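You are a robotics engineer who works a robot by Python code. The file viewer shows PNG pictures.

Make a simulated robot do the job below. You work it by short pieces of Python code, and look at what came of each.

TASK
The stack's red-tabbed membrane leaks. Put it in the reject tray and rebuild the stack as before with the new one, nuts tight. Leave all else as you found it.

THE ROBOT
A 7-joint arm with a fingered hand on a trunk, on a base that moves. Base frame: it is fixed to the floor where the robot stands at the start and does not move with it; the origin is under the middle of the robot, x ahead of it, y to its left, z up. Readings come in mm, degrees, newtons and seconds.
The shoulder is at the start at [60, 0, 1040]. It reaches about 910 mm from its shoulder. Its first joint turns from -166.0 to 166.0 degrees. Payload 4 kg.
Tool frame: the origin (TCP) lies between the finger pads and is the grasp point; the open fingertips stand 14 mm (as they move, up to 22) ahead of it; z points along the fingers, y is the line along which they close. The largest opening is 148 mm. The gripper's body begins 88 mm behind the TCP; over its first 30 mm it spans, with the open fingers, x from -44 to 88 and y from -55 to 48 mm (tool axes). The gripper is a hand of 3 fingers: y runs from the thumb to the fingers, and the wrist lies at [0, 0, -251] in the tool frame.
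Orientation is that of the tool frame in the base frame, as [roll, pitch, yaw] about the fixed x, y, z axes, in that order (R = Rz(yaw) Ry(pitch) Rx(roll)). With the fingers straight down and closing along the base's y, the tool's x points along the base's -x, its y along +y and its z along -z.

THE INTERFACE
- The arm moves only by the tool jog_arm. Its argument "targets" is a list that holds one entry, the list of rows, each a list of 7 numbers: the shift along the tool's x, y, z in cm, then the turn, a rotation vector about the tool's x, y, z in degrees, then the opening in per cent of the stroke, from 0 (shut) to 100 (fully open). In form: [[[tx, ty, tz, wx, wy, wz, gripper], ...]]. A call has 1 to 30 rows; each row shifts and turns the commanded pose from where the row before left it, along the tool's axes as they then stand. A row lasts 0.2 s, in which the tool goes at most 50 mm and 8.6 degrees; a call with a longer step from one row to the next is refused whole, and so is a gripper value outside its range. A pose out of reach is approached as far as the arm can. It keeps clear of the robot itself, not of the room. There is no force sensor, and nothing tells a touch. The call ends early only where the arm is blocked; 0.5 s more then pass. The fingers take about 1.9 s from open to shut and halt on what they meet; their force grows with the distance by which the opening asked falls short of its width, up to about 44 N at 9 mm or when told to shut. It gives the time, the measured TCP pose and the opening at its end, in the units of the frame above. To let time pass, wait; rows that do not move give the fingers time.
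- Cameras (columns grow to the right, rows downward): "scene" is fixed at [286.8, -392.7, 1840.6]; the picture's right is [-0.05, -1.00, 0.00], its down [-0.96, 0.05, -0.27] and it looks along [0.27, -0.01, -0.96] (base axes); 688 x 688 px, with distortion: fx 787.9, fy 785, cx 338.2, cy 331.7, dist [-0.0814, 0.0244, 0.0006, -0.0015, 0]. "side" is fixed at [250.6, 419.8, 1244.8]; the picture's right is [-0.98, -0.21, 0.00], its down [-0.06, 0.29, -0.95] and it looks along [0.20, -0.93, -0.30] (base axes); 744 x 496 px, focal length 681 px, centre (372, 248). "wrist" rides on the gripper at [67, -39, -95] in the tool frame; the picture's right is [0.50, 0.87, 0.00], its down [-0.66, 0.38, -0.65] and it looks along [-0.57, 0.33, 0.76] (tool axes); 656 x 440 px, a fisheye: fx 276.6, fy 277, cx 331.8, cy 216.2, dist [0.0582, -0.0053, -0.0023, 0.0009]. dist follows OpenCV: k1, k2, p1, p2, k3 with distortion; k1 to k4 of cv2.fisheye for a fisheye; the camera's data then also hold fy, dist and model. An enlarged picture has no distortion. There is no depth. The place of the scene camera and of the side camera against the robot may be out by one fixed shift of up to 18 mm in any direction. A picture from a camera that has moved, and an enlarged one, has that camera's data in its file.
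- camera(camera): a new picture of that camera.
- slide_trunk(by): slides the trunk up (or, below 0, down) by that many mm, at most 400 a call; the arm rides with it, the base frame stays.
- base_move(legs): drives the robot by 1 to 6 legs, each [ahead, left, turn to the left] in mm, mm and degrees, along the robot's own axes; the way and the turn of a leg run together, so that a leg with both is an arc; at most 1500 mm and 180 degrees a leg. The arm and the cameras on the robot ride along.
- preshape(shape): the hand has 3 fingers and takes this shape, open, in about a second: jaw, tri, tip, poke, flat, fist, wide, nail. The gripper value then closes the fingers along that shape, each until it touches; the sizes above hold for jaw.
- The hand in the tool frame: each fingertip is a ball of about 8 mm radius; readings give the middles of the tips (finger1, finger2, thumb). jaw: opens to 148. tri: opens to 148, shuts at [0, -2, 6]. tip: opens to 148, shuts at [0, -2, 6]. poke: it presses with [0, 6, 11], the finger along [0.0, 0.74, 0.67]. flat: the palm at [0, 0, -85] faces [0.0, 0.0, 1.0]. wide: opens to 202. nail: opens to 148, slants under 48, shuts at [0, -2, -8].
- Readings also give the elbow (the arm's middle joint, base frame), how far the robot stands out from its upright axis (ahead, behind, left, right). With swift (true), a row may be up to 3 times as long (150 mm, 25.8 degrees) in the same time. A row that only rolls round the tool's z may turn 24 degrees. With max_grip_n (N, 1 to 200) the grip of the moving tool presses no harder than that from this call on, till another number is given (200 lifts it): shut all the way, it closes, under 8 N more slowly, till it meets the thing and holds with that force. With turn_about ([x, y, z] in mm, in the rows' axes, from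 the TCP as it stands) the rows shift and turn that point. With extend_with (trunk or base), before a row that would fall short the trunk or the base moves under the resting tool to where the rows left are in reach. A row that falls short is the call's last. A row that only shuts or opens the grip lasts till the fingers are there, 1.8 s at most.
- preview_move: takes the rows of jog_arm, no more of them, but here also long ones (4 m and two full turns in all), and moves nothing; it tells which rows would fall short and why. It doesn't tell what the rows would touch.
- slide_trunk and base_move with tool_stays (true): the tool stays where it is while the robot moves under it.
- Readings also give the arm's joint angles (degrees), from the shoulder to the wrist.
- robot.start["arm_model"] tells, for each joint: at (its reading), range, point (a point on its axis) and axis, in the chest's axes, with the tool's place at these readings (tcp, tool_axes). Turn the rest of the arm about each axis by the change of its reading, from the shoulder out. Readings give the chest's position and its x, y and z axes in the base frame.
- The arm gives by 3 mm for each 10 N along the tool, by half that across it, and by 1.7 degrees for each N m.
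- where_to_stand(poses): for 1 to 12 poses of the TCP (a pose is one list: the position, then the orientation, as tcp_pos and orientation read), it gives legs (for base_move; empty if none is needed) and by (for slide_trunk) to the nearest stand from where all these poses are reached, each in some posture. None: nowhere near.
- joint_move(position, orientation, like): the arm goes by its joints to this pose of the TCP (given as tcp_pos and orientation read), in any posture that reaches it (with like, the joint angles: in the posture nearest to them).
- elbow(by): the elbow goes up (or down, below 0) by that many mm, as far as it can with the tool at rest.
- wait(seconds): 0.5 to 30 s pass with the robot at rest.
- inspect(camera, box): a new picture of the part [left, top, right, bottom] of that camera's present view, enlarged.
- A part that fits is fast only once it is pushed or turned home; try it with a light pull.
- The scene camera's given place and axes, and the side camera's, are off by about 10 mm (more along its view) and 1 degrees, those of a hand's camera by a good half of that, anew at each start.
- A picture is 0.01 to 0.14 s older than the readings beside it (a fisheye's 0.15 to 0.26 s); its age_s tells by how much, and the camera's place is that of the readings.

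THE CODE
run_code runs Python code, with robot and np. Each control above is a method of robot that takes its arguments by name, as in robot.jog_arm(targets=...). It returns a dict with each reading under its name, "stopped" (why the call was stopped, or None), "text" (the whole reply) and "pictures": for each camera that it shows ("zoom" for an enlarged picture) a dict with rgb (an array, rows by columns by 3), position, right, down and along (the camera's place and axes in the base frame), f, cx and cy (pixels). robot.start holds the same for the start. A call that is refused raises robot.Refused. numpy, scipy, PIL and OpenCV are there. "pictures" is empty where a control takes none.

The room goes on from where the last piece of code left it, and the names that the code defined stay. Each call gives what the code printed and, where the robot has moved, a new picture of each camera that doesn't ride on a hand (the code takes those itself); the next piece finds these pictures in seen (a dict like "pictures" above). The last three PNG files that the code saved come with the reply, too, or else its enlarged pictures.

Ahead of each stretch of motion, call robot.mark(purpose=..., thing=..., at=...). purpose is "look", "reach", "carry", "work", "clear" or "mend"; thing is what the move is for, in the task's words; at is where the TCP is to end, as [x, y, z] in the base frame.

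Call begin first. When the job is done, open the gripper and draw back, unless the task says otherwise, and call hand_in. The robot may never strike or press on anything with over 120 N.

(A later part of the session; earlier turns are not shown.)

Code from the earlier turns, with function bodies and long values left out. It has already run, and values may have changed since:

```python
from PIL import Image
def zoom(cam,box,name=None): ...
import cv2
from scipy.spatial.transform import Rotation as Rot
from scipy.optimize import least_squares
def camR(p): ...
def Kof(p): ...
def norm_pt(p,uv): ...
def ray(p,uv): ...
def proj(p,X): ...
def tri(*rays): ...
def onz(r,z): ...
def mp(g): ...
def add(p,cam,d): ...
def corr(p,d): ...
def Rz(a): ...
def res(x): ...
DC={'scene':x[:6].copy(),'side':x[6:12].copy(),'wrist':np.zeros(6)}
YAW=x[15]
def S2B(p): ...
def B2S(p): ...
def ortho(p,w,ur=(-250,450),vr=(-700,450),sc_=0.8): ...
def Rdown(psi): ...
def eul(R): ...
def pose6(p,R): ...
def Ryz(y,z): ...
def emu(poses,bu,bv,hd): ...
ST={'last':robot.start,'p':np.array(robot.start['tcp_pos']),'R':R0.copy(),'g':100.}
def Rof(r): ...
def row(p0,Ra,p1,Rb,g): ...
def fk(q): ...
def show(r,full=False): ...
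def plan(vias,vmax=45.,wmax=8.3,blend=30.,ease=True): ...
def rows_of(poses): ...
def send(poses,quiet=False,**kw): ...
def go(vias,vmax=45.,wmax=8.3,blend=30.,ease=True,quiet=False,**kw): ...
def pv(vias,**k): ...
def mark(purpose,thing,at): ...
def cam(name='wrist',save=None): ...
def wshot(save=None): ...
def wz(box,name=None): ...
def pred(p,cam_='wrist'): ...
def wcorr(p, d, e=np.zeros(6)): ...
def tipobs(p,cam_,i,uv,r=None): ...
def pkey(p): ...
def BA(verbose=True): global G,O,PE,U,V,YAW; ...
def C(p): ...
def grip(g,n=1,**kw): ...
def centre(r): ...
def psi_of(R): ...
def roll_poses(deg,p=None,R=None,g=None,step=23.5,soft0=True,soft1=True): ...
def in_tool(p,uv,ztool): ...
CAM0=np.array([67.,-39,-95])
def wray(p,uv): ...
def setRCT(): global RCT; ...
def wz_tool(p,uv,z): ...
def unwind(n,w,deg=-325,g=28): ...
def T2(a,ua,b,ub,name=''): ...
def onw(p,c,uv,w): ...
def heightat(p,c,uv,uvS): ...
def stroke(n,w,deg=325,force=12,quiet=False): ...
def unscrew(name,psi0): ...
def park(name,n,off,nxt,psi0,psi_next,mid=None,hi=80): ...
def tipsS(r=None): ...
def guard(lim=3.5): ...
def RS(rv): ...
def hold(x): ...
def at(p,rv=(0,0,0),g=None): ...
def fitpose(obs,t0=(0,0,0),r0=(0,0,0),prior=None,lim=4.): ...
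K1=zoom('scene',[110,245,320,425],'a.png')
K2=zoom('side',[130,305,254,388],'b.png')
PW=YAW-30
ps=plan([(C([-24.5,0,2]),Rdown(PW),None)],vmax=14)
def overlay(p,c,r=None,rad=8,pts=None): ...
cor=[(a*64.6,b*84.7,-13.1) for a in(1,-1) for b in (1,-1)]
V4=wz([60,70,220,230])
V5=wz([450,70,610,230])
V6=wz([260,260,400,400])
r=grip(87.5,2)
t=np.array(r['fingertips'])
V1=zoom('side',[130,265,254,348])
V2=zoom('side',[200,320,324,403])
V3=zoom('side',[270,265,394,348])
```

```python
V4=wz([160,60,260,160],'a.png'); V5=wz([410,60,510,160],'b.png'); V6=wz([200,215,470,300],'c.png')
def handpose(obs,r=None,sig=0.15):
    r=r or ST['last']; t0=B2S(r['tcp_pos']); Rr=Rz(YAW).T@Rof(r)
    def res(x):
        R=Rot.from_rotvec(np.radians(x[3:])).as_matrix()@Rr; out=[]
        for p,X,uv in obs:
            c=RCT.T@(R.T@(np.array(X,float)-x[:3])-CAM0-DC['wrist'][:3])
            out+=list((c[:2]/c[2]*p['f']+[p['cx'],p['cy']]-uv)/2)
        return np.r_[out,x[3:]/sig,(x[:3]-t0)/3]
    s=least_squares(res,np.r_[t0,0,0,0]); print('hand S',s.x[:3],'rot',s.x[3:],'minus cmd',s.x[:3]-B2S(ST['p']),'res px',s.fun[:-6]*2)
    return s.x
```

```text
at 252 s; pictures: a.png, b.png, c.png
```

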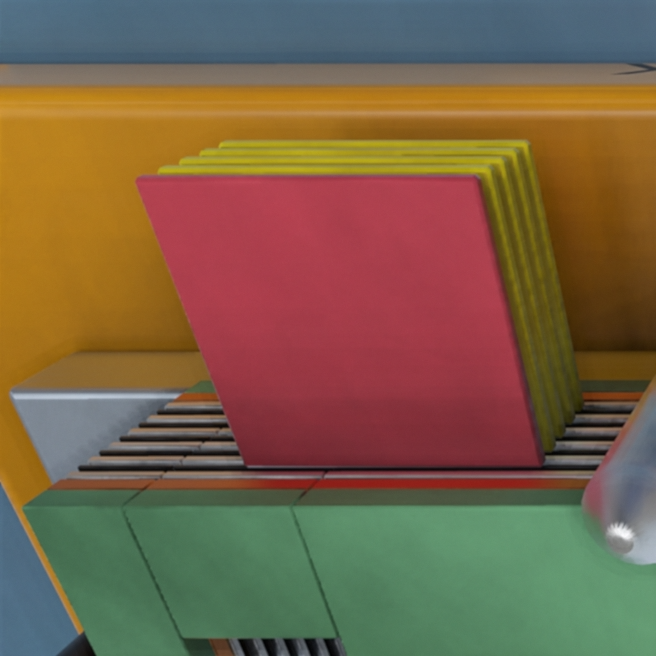

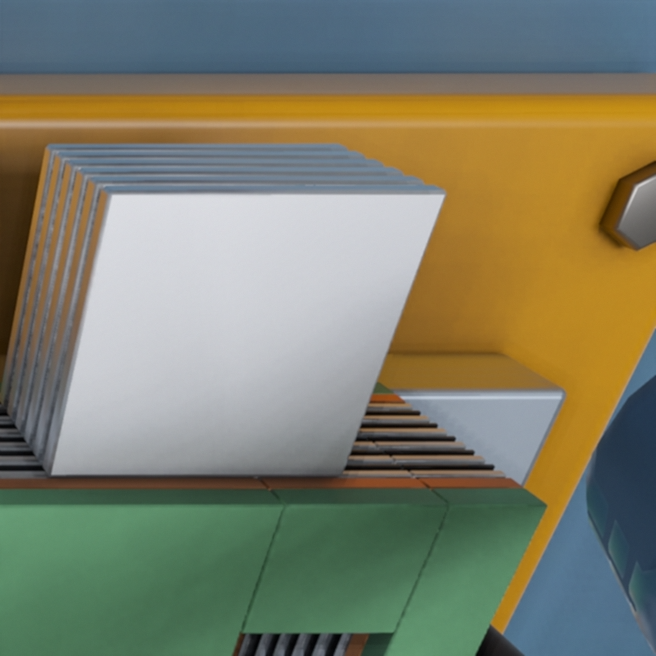

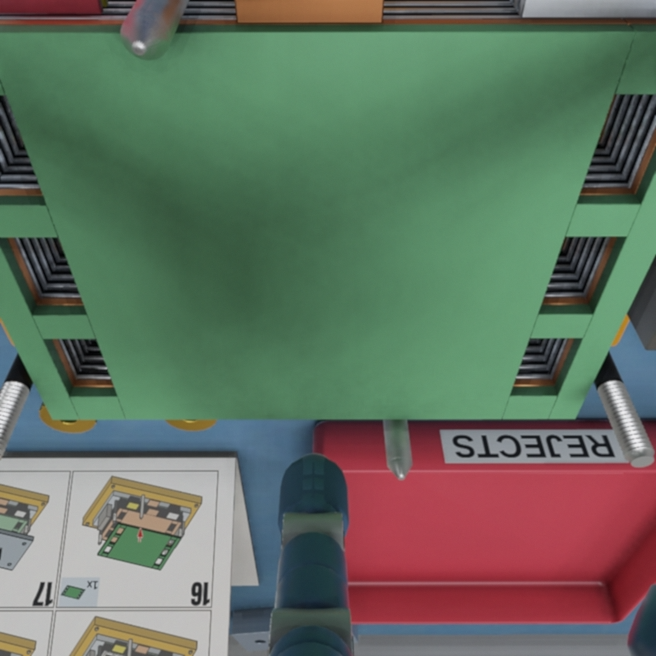

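```python
gl=-13.1
ob=[(V4,(-64.6,-84.7,gl),(24,508)),(V5,(-64.6,84.7,gl),(546,505)),(V6,(64.6,-84.7,gl),(49,419)),(V6,(64.6,84.7,gl),(576,419)),
(V4,(-88.4,-68.6,-22.1),(136,180)),(V4,(-88.4,-41,-22.1),(478,178)),(V5,(-88.4,41,-20),(107,194)),(V5,(-88.4,68.6,-20),(444,194)),(V4,(-69.5,-26.8,4.3),(620,539)),(V6,(69.5,26.8,4.3),(401,476)),(V6,(44.9,89.4,12.2),(641,459))]
xh=handpose(ob)
print(B2S(ST['last']['tcp_pos']),B2S(ST['p']))
```

```text
hand S [-26.12  -0.41   1.23] rot [ 0.02  0.03 -0.14] minus cmd [-1.92 -1.21 -1.07] res px [-2.44 -1.24  1.12  1.62  3.33 -1.1  -1.51 -1.42  1.81 -0.03 -2.3   1.78  0.87 -0.23 -1.56 -0.43  1.93 -1.18 -0.83  0.71  0.19  0.93]
[-25.56   0.31   2.  ] [-24.2   0.8   2.3]
at 252 s; pictures: none, as the robot has not moved
```

```python
BIAS=np.array([-1.9,-1.2,-1.0])
ST['g']=94
send([(C([-25,0,0]),ST['R'],94)]+plan([(C([-25,0,-14.3]),Rdown(PW),94)],vmax=6)[1:]); guard()
r=grip(87.5,2,max_grip_n=20); print(tipsS()); t=np.array(r['fingertips']); print(np.hypot(t[:,0],t[:,1]))
def three(name='a.png'):
    a=zoom('side',[160,280,222,330]); b=zoom('side',[208,340,270,390]); c=zoom('side',[300,285,362,335])
    Image.fromarray(np.hstack([q['rgb'][:,100:644] for q in (a,b,c)])).save(name); return a,b,c
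three()
def wtips(name='b.png'):
    a=wz([95,95,215,215]); b=wz([455,95,575,215]); c=wz([285,280,375,370])
    Image.fromarray(np.hstack([q['rgb'] for q in (a,c,b)])).resize((1575,525)).save(name); return a,b,c
wtips()
```

```text
t 253.5 tcp [536.8, -234.9, 926.3] S [-22.97   1.43 -14.9 ] ori [179.8, 0.0, 132.8] w 190.1 stopped None
   tips [[89.5, 52.1, -8.0], [-89.1, 51.2, -7.9], [0.7, -103.0, -9.3]] q [10.5, 15.1, 13.1, 114.9, -4.2, 50.4, -55.2]
   err S [ 0.13  0.23 -1.6 ] ang [ 0.17 -0.1  -0.06]
t 254.8 tcp [534.5, -233.9, 930.8] S [-25.46   1.7  -10.4 ] ori [179.4, 0.7, 132.6] w 165.6 stopped None
   tips [[73.1, 39.2, 2.9], [-77.6, 45.1, -1.2], [0.0, -85.9, 1.1]] q [10.6, 14.2, 13.1, 115.6, -4.0, 49.8, -55.1]
   err S [-2.36  0.5   2.9 ] ang [ 0.17 -0.91 -0.25]
[[-68.8   72.4  -13.79]
 [ 64.26   1.56  -7.78]
 [-68.72 -72.49 -12.4 ]]
[82.95 89.75 85.9 ]
at 255 s; pictures: scene, side, a.png, b.png
```

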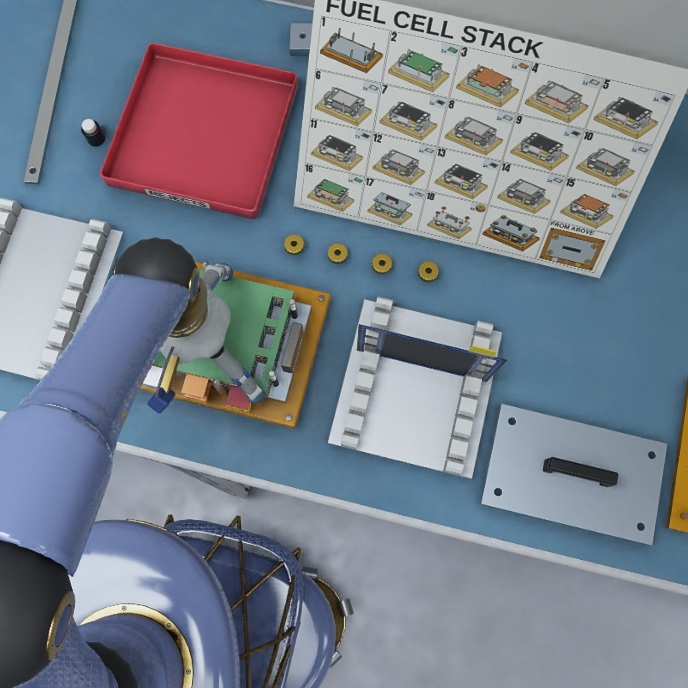

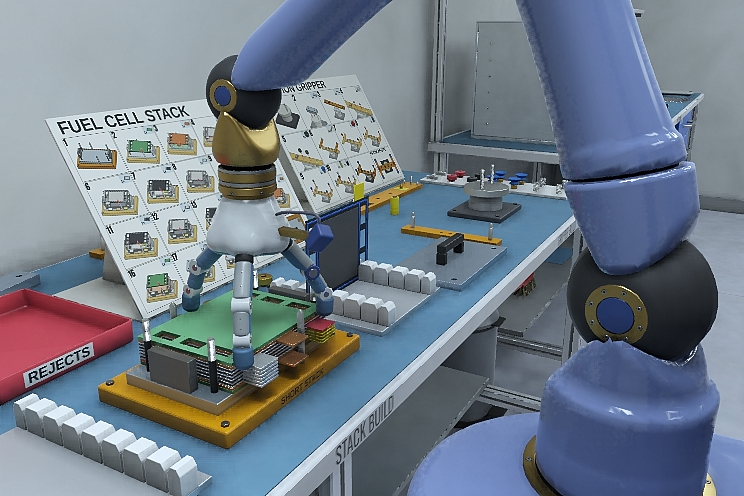

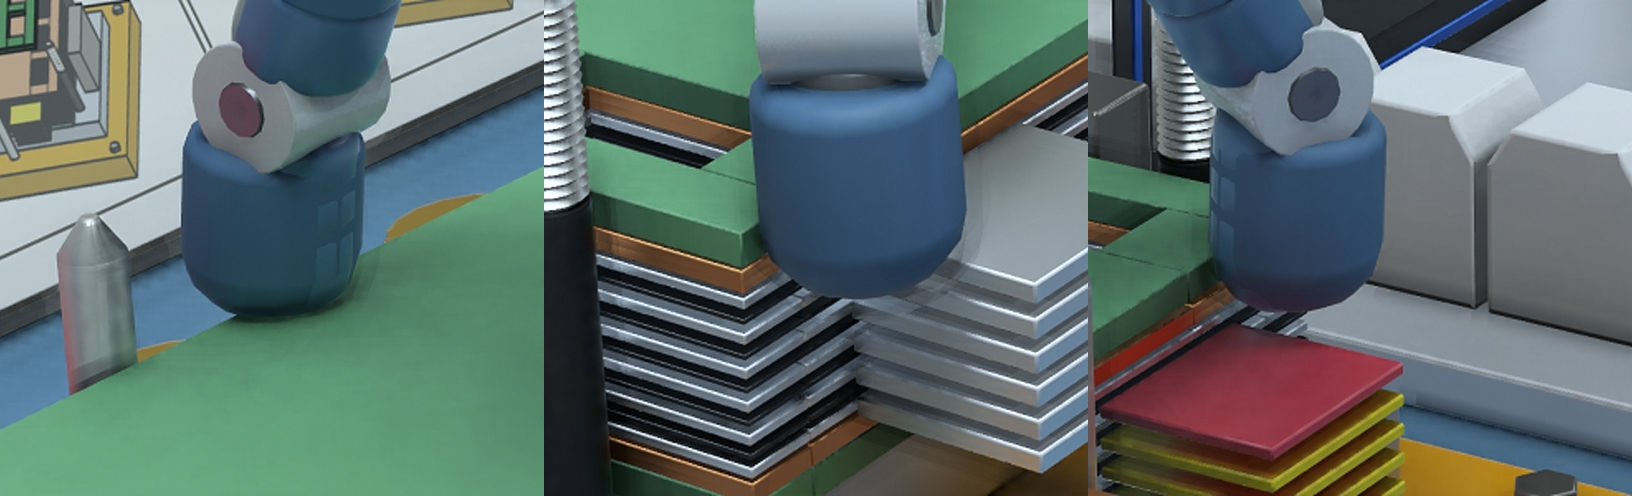

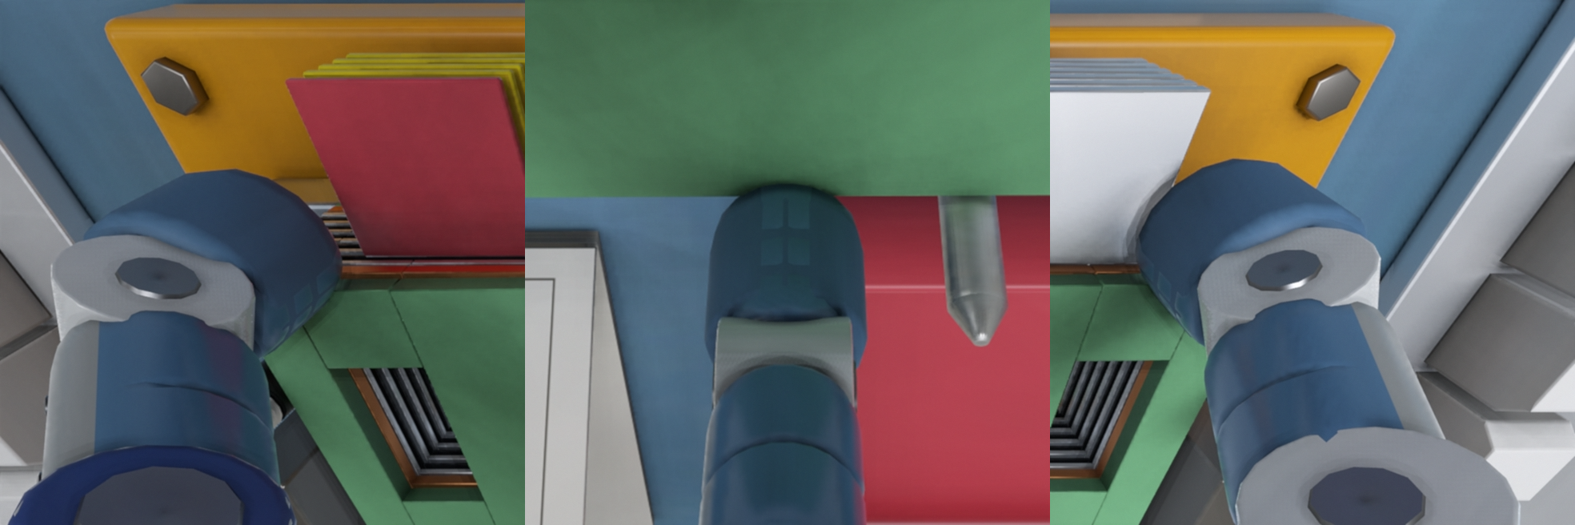

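```python
a,b,c=three(); Image.fromarray(np.hstack([overlay(q,'side',pts=cor)[:,100:644] for q in (a,b,c)])).save('a.png')
a,b,c=wtips(); Image.fromarray(np.hstack([overlay(q,'wrist',pts=cor) for q in (a,c,b)])).resize((1575,525)).save('b.png')
zoom('scene',[200,340,300,440],'c.png')
print(ST['last']['text'])
```

```text
clock: 254.8
tcp_pos: [534.5, -233.9, 930.8]
orientation: [179.4, 0.7, 132.6]
gripper_width: 165.6
shape: wide
fingertips: [[73.1, 39.2, 2.9], [-77.6, 45.1, -1.2], [0.0, -85.9, 1.1]]
joint angles: [10.6, 14.2, 13.1, 115.6, -4.0, 49.8, -55.1]
elbow: [262.1, -171.2, 1356.4]
joints allow a turn about the tool's z of: [240.0, -170.0]
trunk travel left (down, up): [-475.0, 115.0]
robot x, y, heading: [104.5, -108.1, -17.0]
stands out: [551.0, 312.0, 315.0, 319.0]
chest position: [99.9, -107.3, 1039.5]
chest axes: [[0.9553, -0.2957, 0.0014], [0.2957, 0.9553, -0.0002], [-0.0013, 0.0006, 1.0]]
at 255 s; pictures: a.png, b.png, c.png
```

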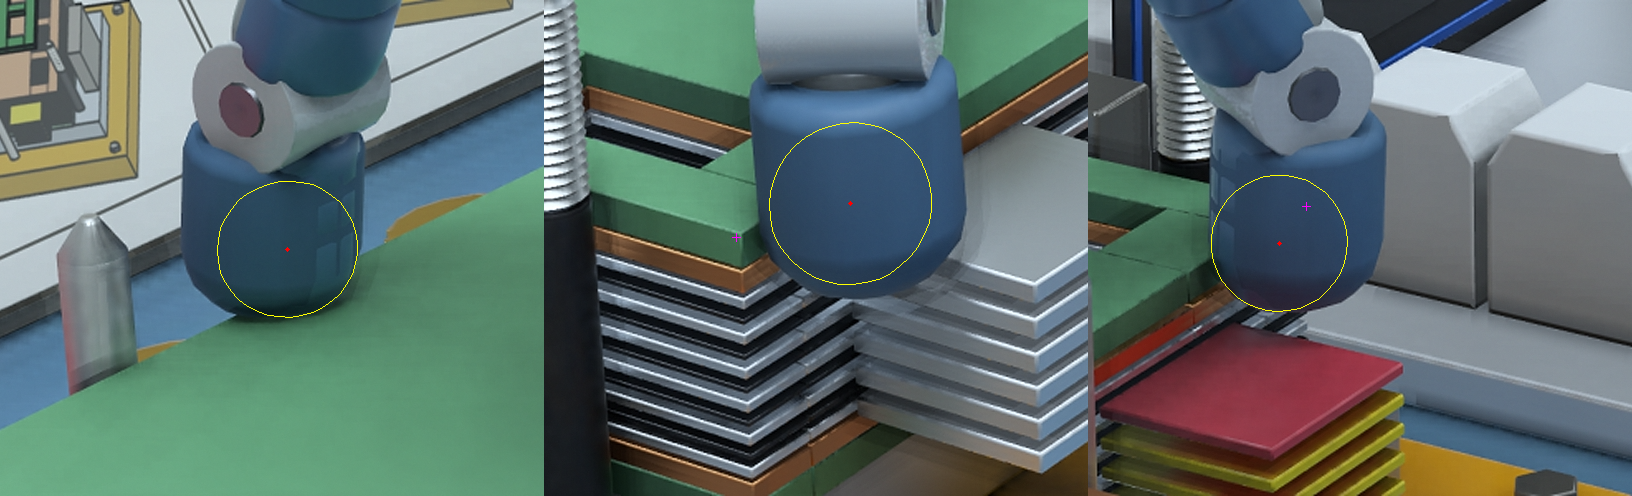

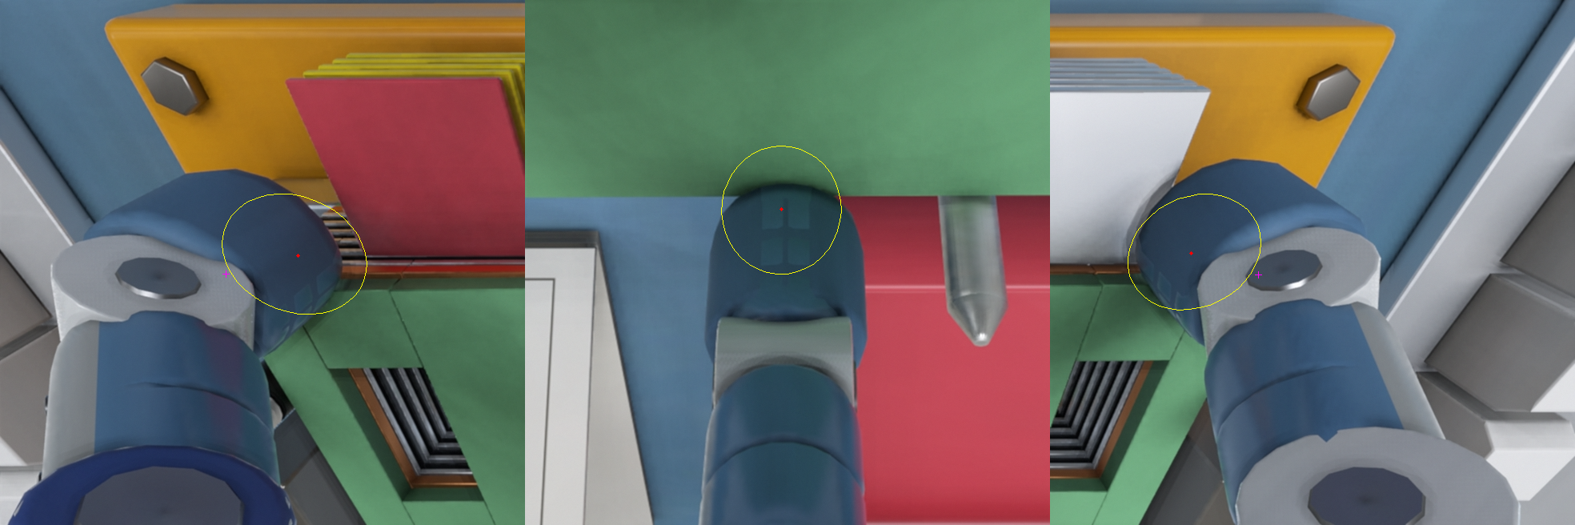

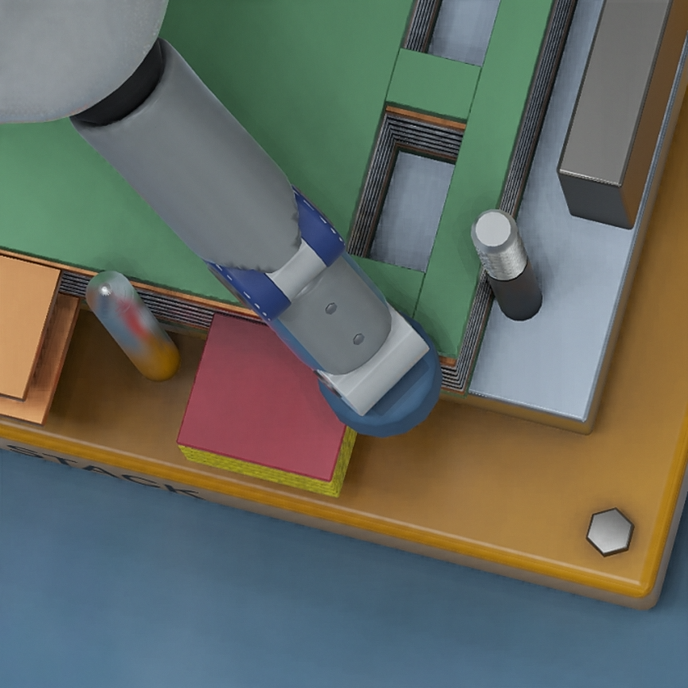

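```python
mark('mend','green insulator plate (grip too hard)',S2B([-24.5,0,-15.8]))
grip(94,1,quiet=True)
send([(C([-24.8,-0.5,-15.6]),ST['R'],94)]); print(tipsS())
r=grip(86,1,max_grip_n=4); print(tipsS()); t=np.array(r['fingertips']); print(np.hypot(t[:,0],t[:,1]))
def look3():
    a,b,c=three(); Image.fromarray(np.hstack([overlay(q,'side')[:,100:644] for q in (a,b,c)])).save('a.png')
    a,b,c=wtips(); Image.fromarray(np.hstack([overlay(q,'wrist') for q in (a,c,b)])).resize((1575,525)).save('b.png')
look3()
```

```text
t 256.1 tcp [536.7, -236.3, 925.9] S [-22.65   0.06 -15.3 ] ori [-179.8, 0.1, 132.9] w 188.0 stopped None
   tips [[89.0, 51.4, -6.6], [-88.7, 50.2, -7.9], [0.2, -103.3, -9.0]] q [10.4, 15.2, 13.0, 115.0, -4.5, 50.4, -55.0]
   err S [ 0.25 -0.64 -0.7 ] ang [-0.22  0.01  0.04]
[[-74.09  89.06  -9.04]
 [ 79.27  -0.71  -7.42]
 [-74.41 -89.3   -5.94]]
t 257.4 tcp [536.8, -236.2, 926.4] S [-22.59   0.18 -14.8 ] ori [-179.9, 0.1, 132.9] w 177.8 stopped None
   tips [[81.0, 46.3, -2.9], [-83.0, 48.1, -3.0], [-0.6, -94.5, -2.3]] q [10.4, 15.2, 13.0, 114.9, -4.5, 50.4, -55.0]
   err S [ 0.31 -0.52 -0.2 ] ang [-0.14 -0.04  0.04]
[[-69.64  80.75 -12.13]
 [ 73.34   0.42 -11.74]
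 [-69.26 -81.98 -12.34]]
[93.3  95.93 94.5 ]
at 257 s; pictures: scene, side, a.png, b.png
```

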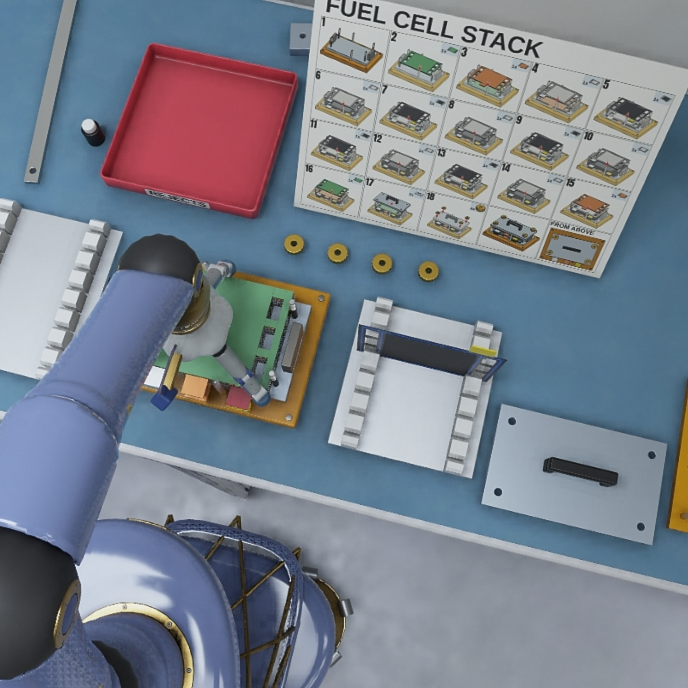

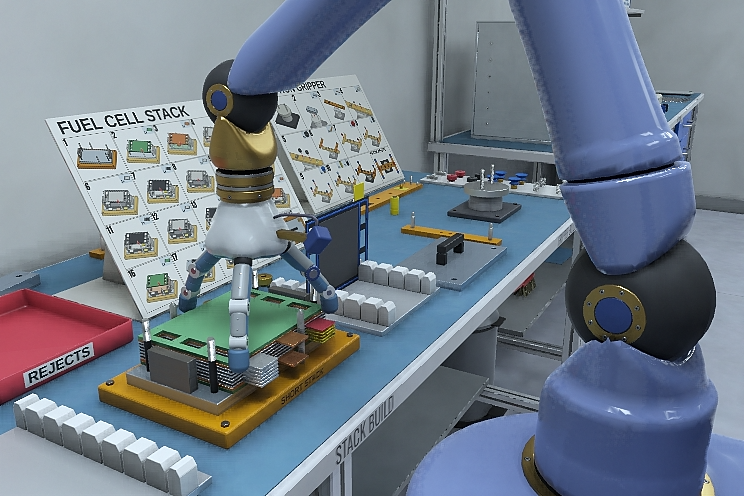

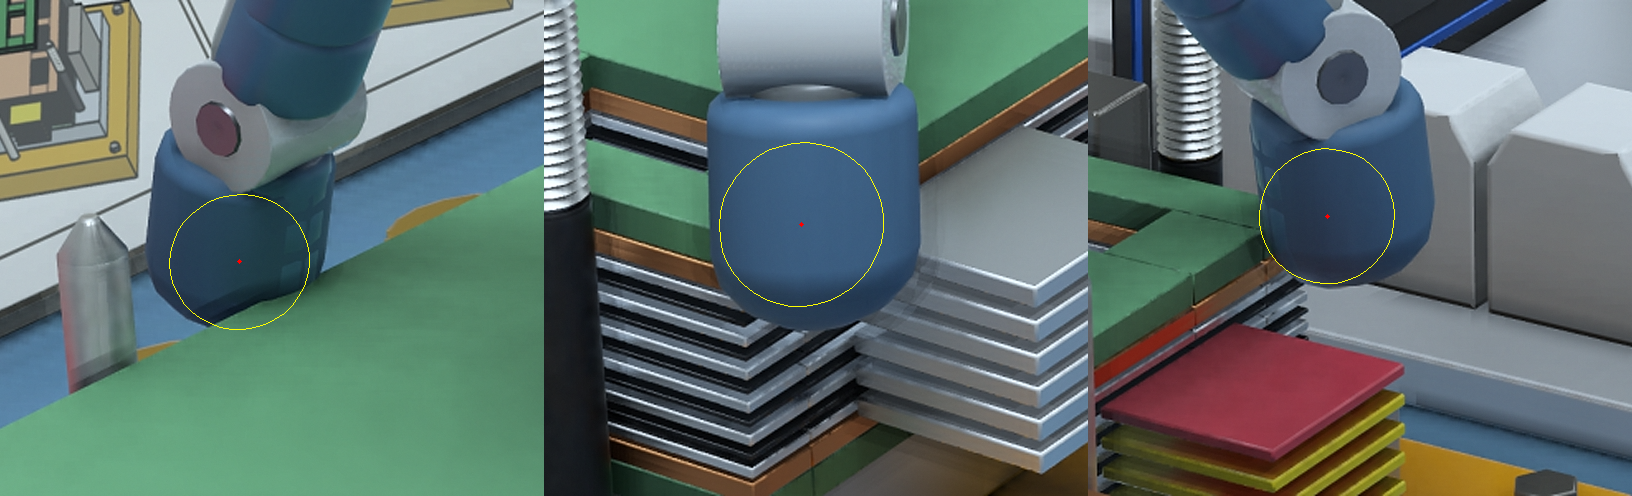

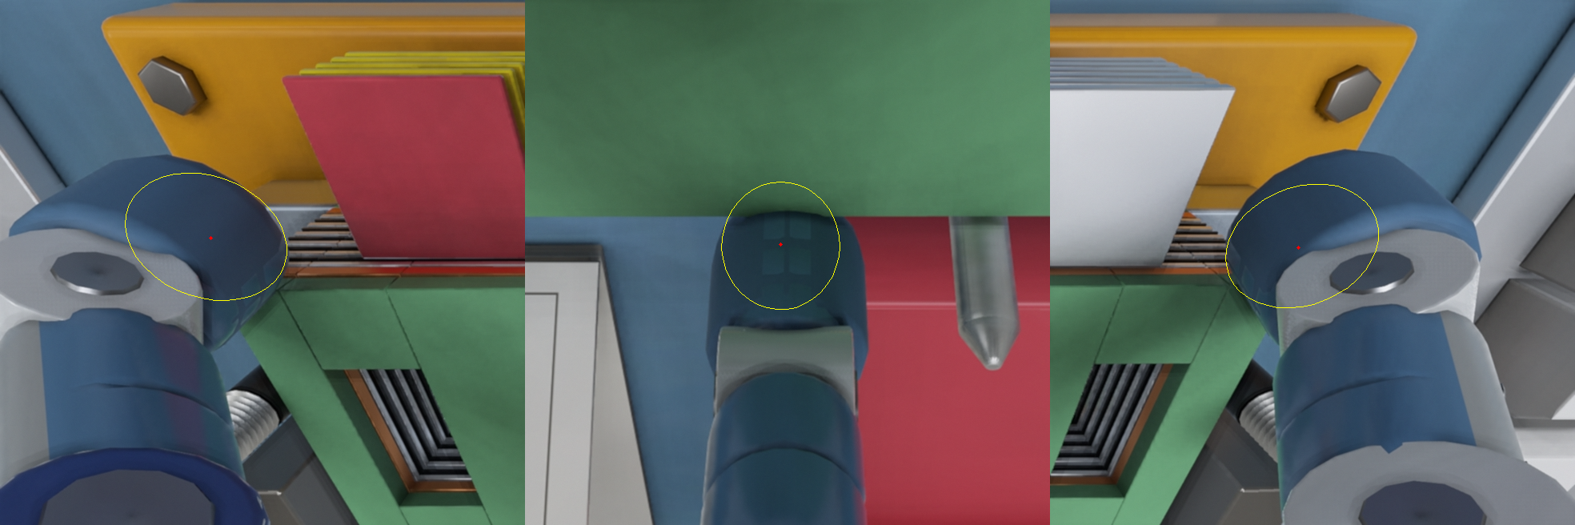

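```python
mark('carry','green insulator plate (to the empty rack)',S2B([-77,260,-43]))
go([(ST['p']+[0,0,7],None,None)],vmax=3); print(tipsS())
look3()
zoom('side',[130,275,340,415],'c.png')
```

```text
t 258.7 tcp [535.9, -235.8, 933.5] S [-23.56   0.3   -7.7 ] ori [-179.9, 0.1, 132.9] w 173.3 stopped None
   tips [[78.3, 44.9, 0.2], [-79.8, 45.8, -0.6], [0.3, -91.1, -1.2]] q [10.6, 14.5, 13.0, 114.4, -4.3, 51.5, -55.4]
   err S [-0.66 -0.4  -0.1 ] ang [-0.14 -0.04  0.04]
[[-68.98  78.3   -8.12]
 [ 68.45   0.13  -7.04]
 [-69.32 -78.47  -6.34]]
at 259 s; pictures: scene, side, a.png, b.png, c.png
```

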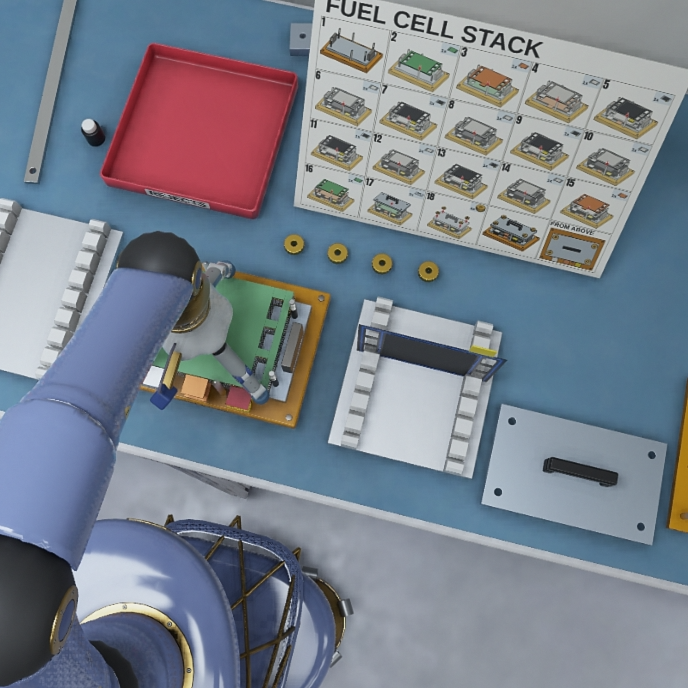

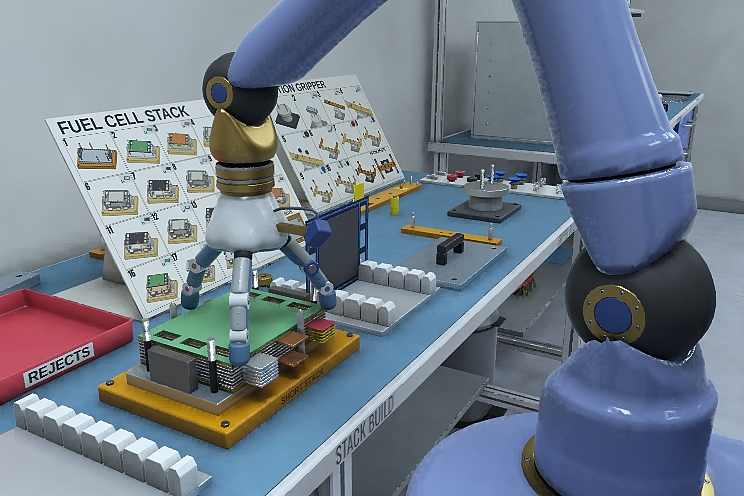

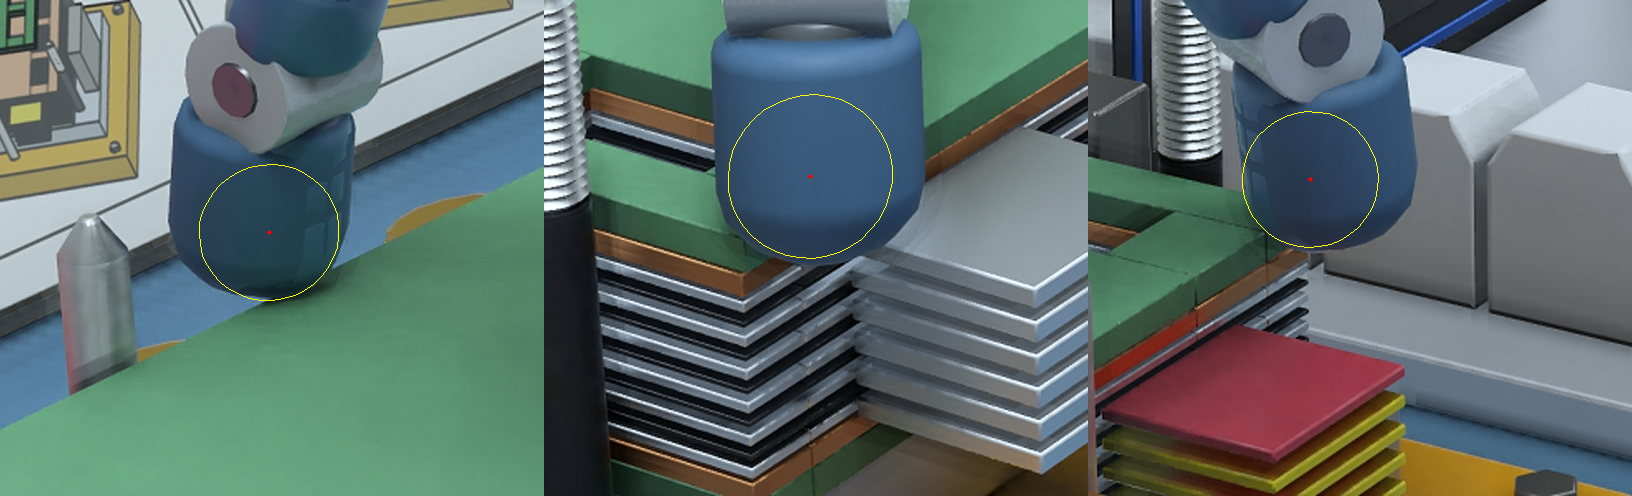

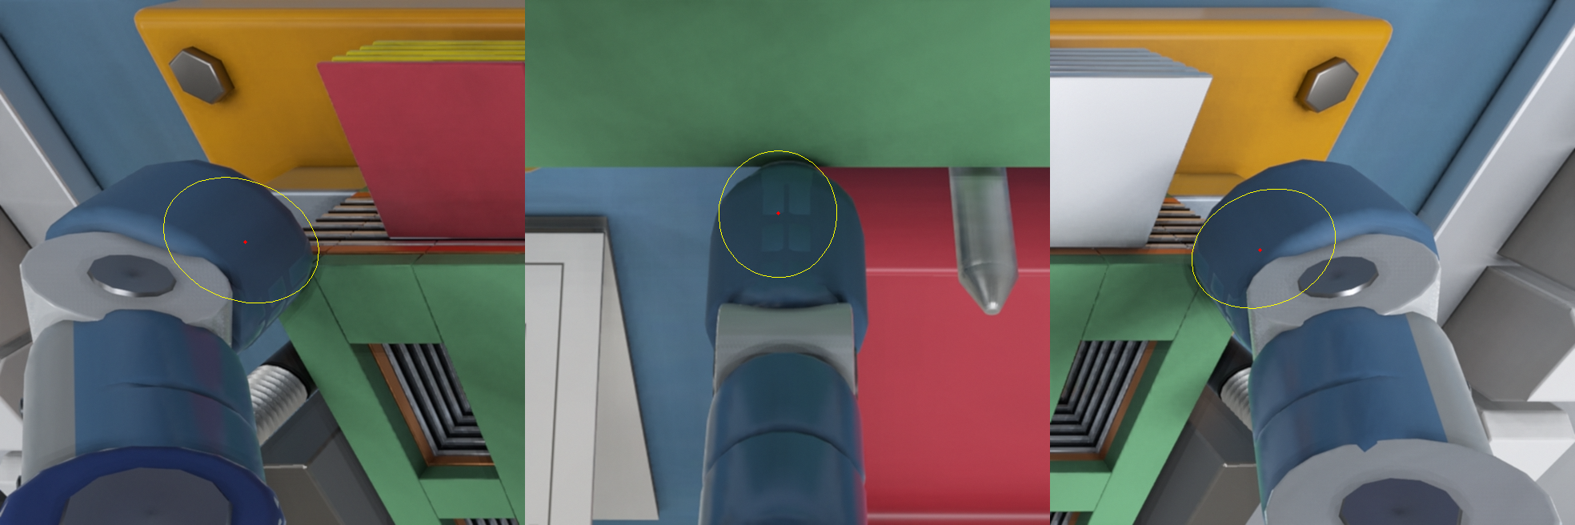

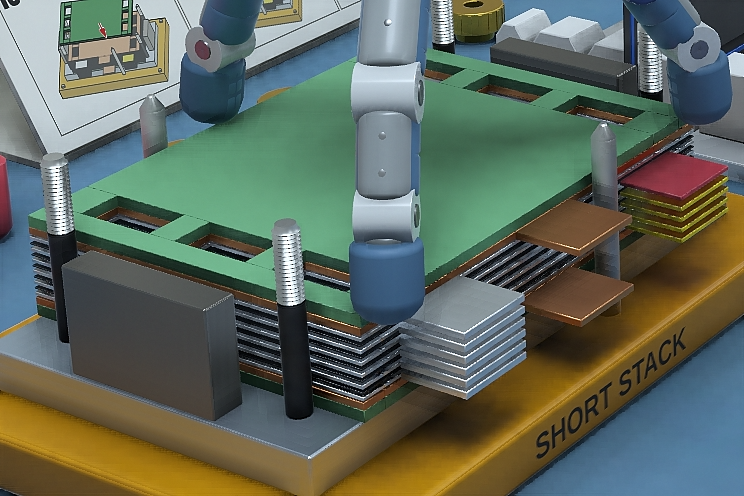

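```python
K2b=zoom('side',[130,305,254,388]); K1b=zoom('scene',[110,245,320,425])
A=K2['rgb'][140:400,20:300]; B=K2b['rgb'][140:400,20:300]
Image.fromarray(np.hstack([A,B,np.clip(128+2*(A.astype(int)-B),0,255).astype(np.uint8)])).resize((1680,520),Image.LANCZOS).save('a.png')
A=K1['rgb'][150:570,420:660]; B=K1b['rgb'][150:570,420:660]
Image.fromarray(np.hstack([A,B,np.clip(128+2*(A.astype(int)-B),0,255).astype(np.uint8)])).resize((1440,840),Image.LANCZOS).save('b.png')
```

```text
at 259 s; pictures: a.png, b.png
```

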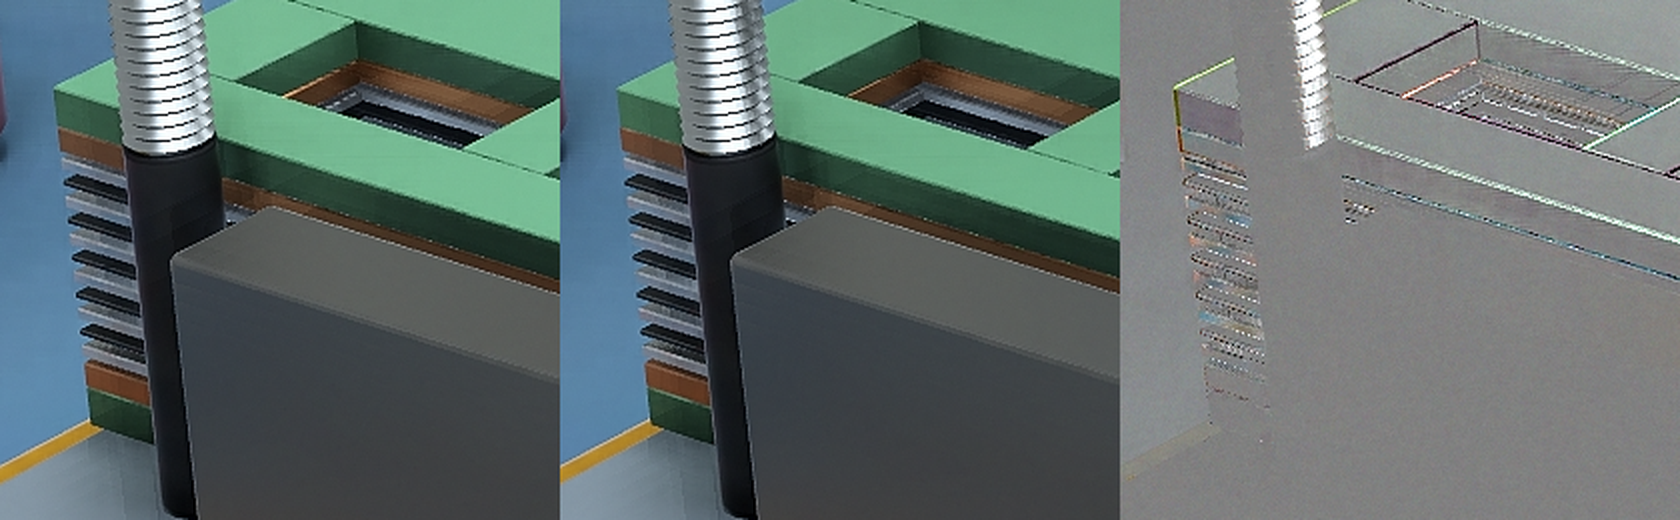

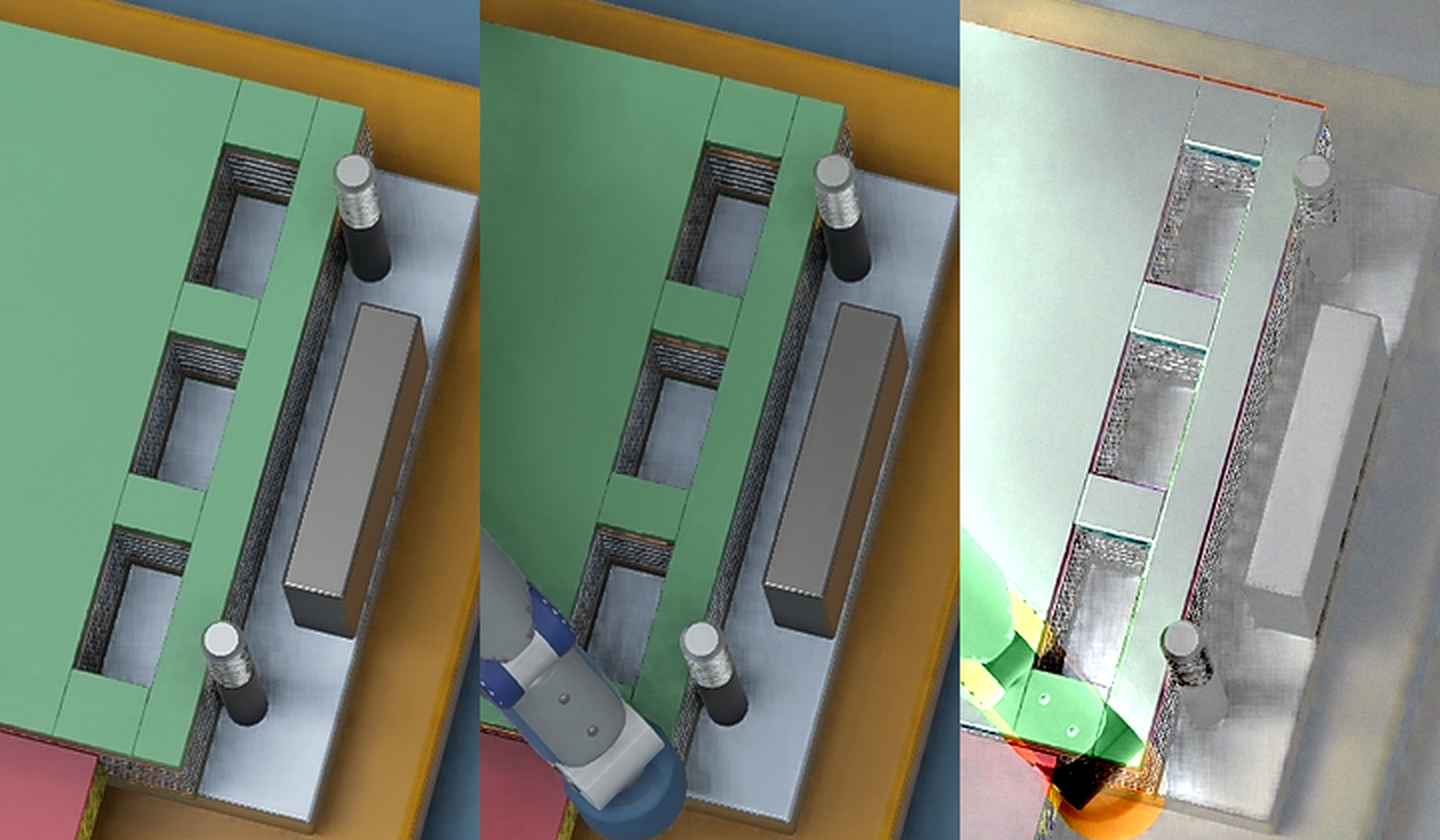

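```python
def ztip(r_,i): 
    return float(np.interp(r_,[80,83,86,91,96,102.8,103.8,109],[4,2.9,1.6,-0.2,-2.7,-7.7,-8.3,-11.5] if i<2 else [4,2.9,1.6,-0.2,-2.7,-9.1,-10.0,-12.5]))
DIRS=np.array([[np.cos(np.radians(30)),.5],[-np.cos(np.radians(30)),.5],[0,-1]])
def tri_pose(T):
    """T: wanted tip middles in the stack frame (finger1, finger2, thumb) -> tool pose and finger radii"""
    T=np.array(T,float); R0_=Rz(YAW).T@Rdown(PW)
    def res(x):
        R=Rot.from_rotvec(np.radians(x[3:6])).as_matrix()@R0_
        return np.concatenate([x[:3]+R@np.r_[DIRS[i]*x[6+i],ztip(x[6+i],i)]-T[i] for i in range(3)])
    s=least_squares(res,np.r_[T.mean(0),0,0,0,100,90,100]); x=s.x
    return x[:3],Rz(YAW)@Rot.from_rotvec(np.radians(x[3:6])).as_matrix()@R0_,x[3:6],x[6:]
def corner_targets(c,w,rad=7.,ang=36,hb=0):
    du=rad*np.sin(np.radians(ang)); dv=rad*np.cos(np.radians(ang))
    return [(c[0]-64.6-du,c[1]+84.7+dv,w),(c[0]+64.6+rad,c[1],w+hb),(c[0]-64.6-du,c[1]-84.7-dv,w)]
p_,R_,rv,rr=tri_pose(corner_targets((0.4,-0.3),-13.0)); print(p_,rv,rr)
BIAS=np.array([-1.0,-0.9,-0.6])
mark('mend','green insulator plate (tips slid off; grip by the corners)',S2B(p_))
grip(100,1,quiet=True)
go([(C(p_+[0,0,4]),R_,None),(C(p_),R_,None)],vmax=5,wmax=3,blend=2); guard(); print(tipsS())
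look3()
```

```text
[-15.59  -0.28 -18.55] [ 0.5  -4.26  0.  ] [104.39  87.76 104.28]
t 261.0 tcp [544.0, -238.8, 921.3] S [-14.94  -0.18 -19.9 ] ori [177.6, 3.3, 132.7] w 200.6 stopped None
   tips [[94.1, 54.7, -11.6], [-94.7, 54.8, -11.7], [-0.4, -108.6, -14.3]] q [11.0, 14.2, 13.0, 117.4, -4.1, 44.7, -55.7]
   err S [-0.35 -0.8  -1.95] ang [-0.07  0.2  -0.09]
[[-69.65  94.25 -11.46]
 [ 93.37  -0.35  -0.49]
 [-69.89 -94.43 -10.16]]
at 261 s; pictures: scene, side, a.png, b.png
```

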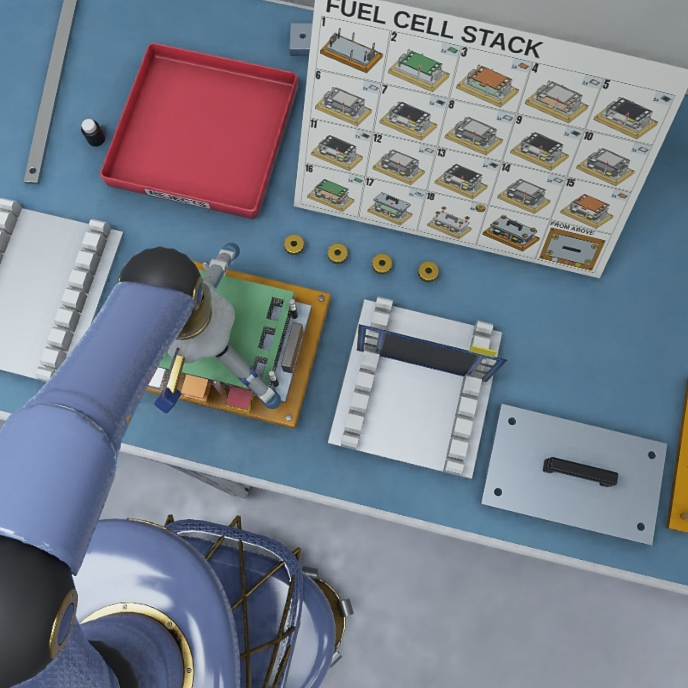

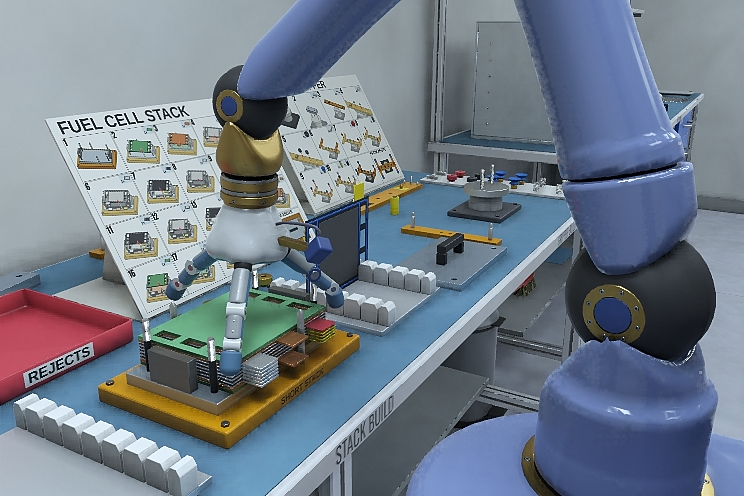

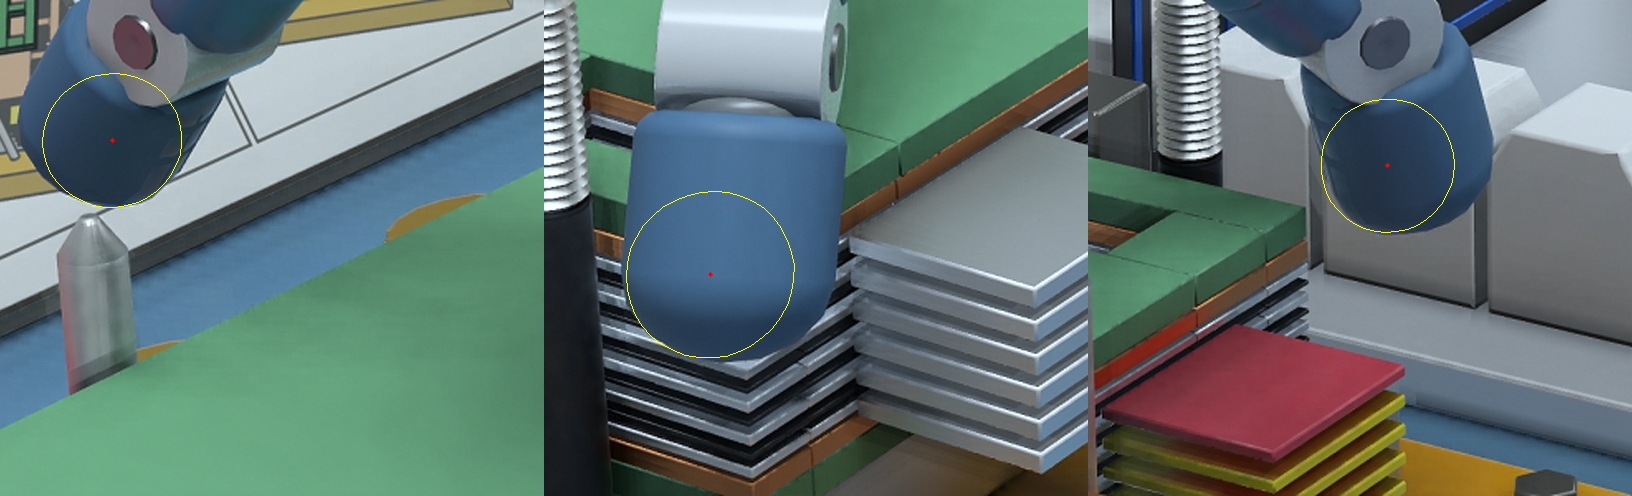

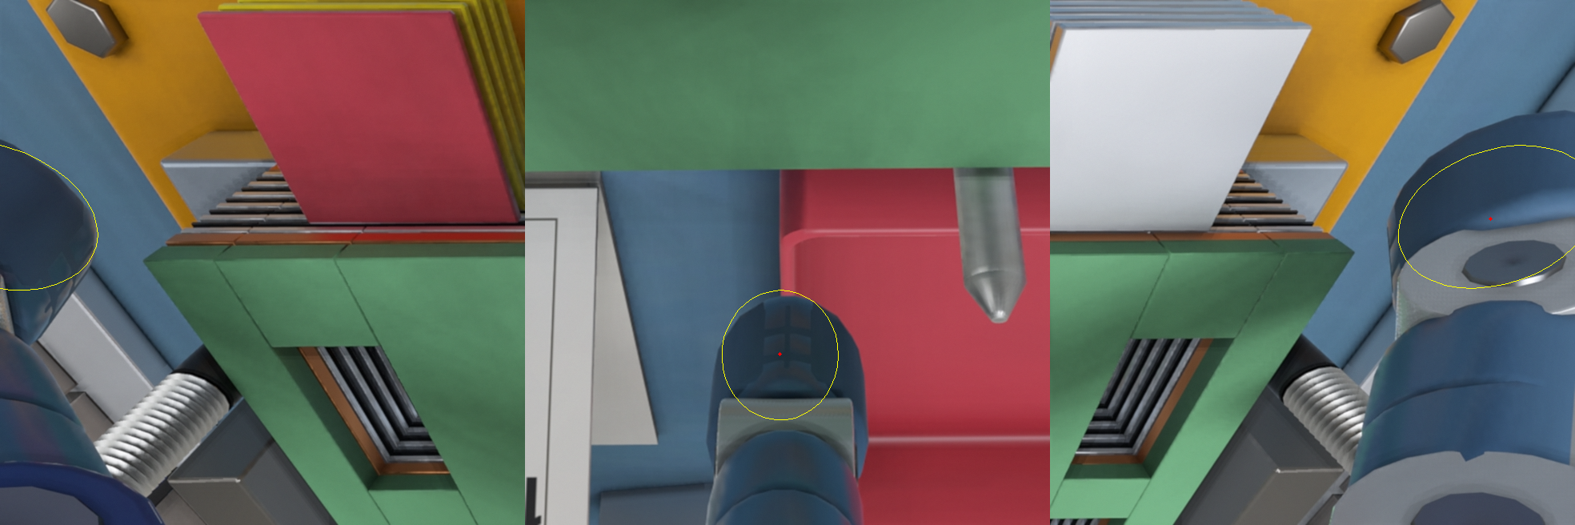

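```python
r=grip(77,1,max_grip_n=7.5); print(tipsS()); t=np.array(r['fingertips']); print(np.hypot(t[:,0],t[:,1]))
def wtips(name='b.png'):
    a=wz([75,85,195,205]); b=wz([470,85,590,205]); c=wz([285,280,375,370])
    return a,b,c
look3()
```

```text
t 261.9 tcp [542.6, -238.1, 921.8] S [-16.48   0.08 -19.4 ] ori [177.6, 3.2, 132.7] w 183.9 stopped None
   tips [[88.8, 50.7, -6.7], [-80.6, 45.9, -0.8], [0.2, -103.1, -8.0]] q [11.0, 14.1, 13.0, 117.5, -4.0, 44.9, -55.7]
   err S [-1.9  -0.54 -1.45] ang [-0.02  0.29 -0.09]
[[-68.26  88.42 -15.56]
 [ 75.99  -0.65 -12.19]
 [-68.75 -89.08 -15.74]]
[102.25  92.75 103.1 ]
at 262 s; pictures: scene, side, a.png, b.png
```

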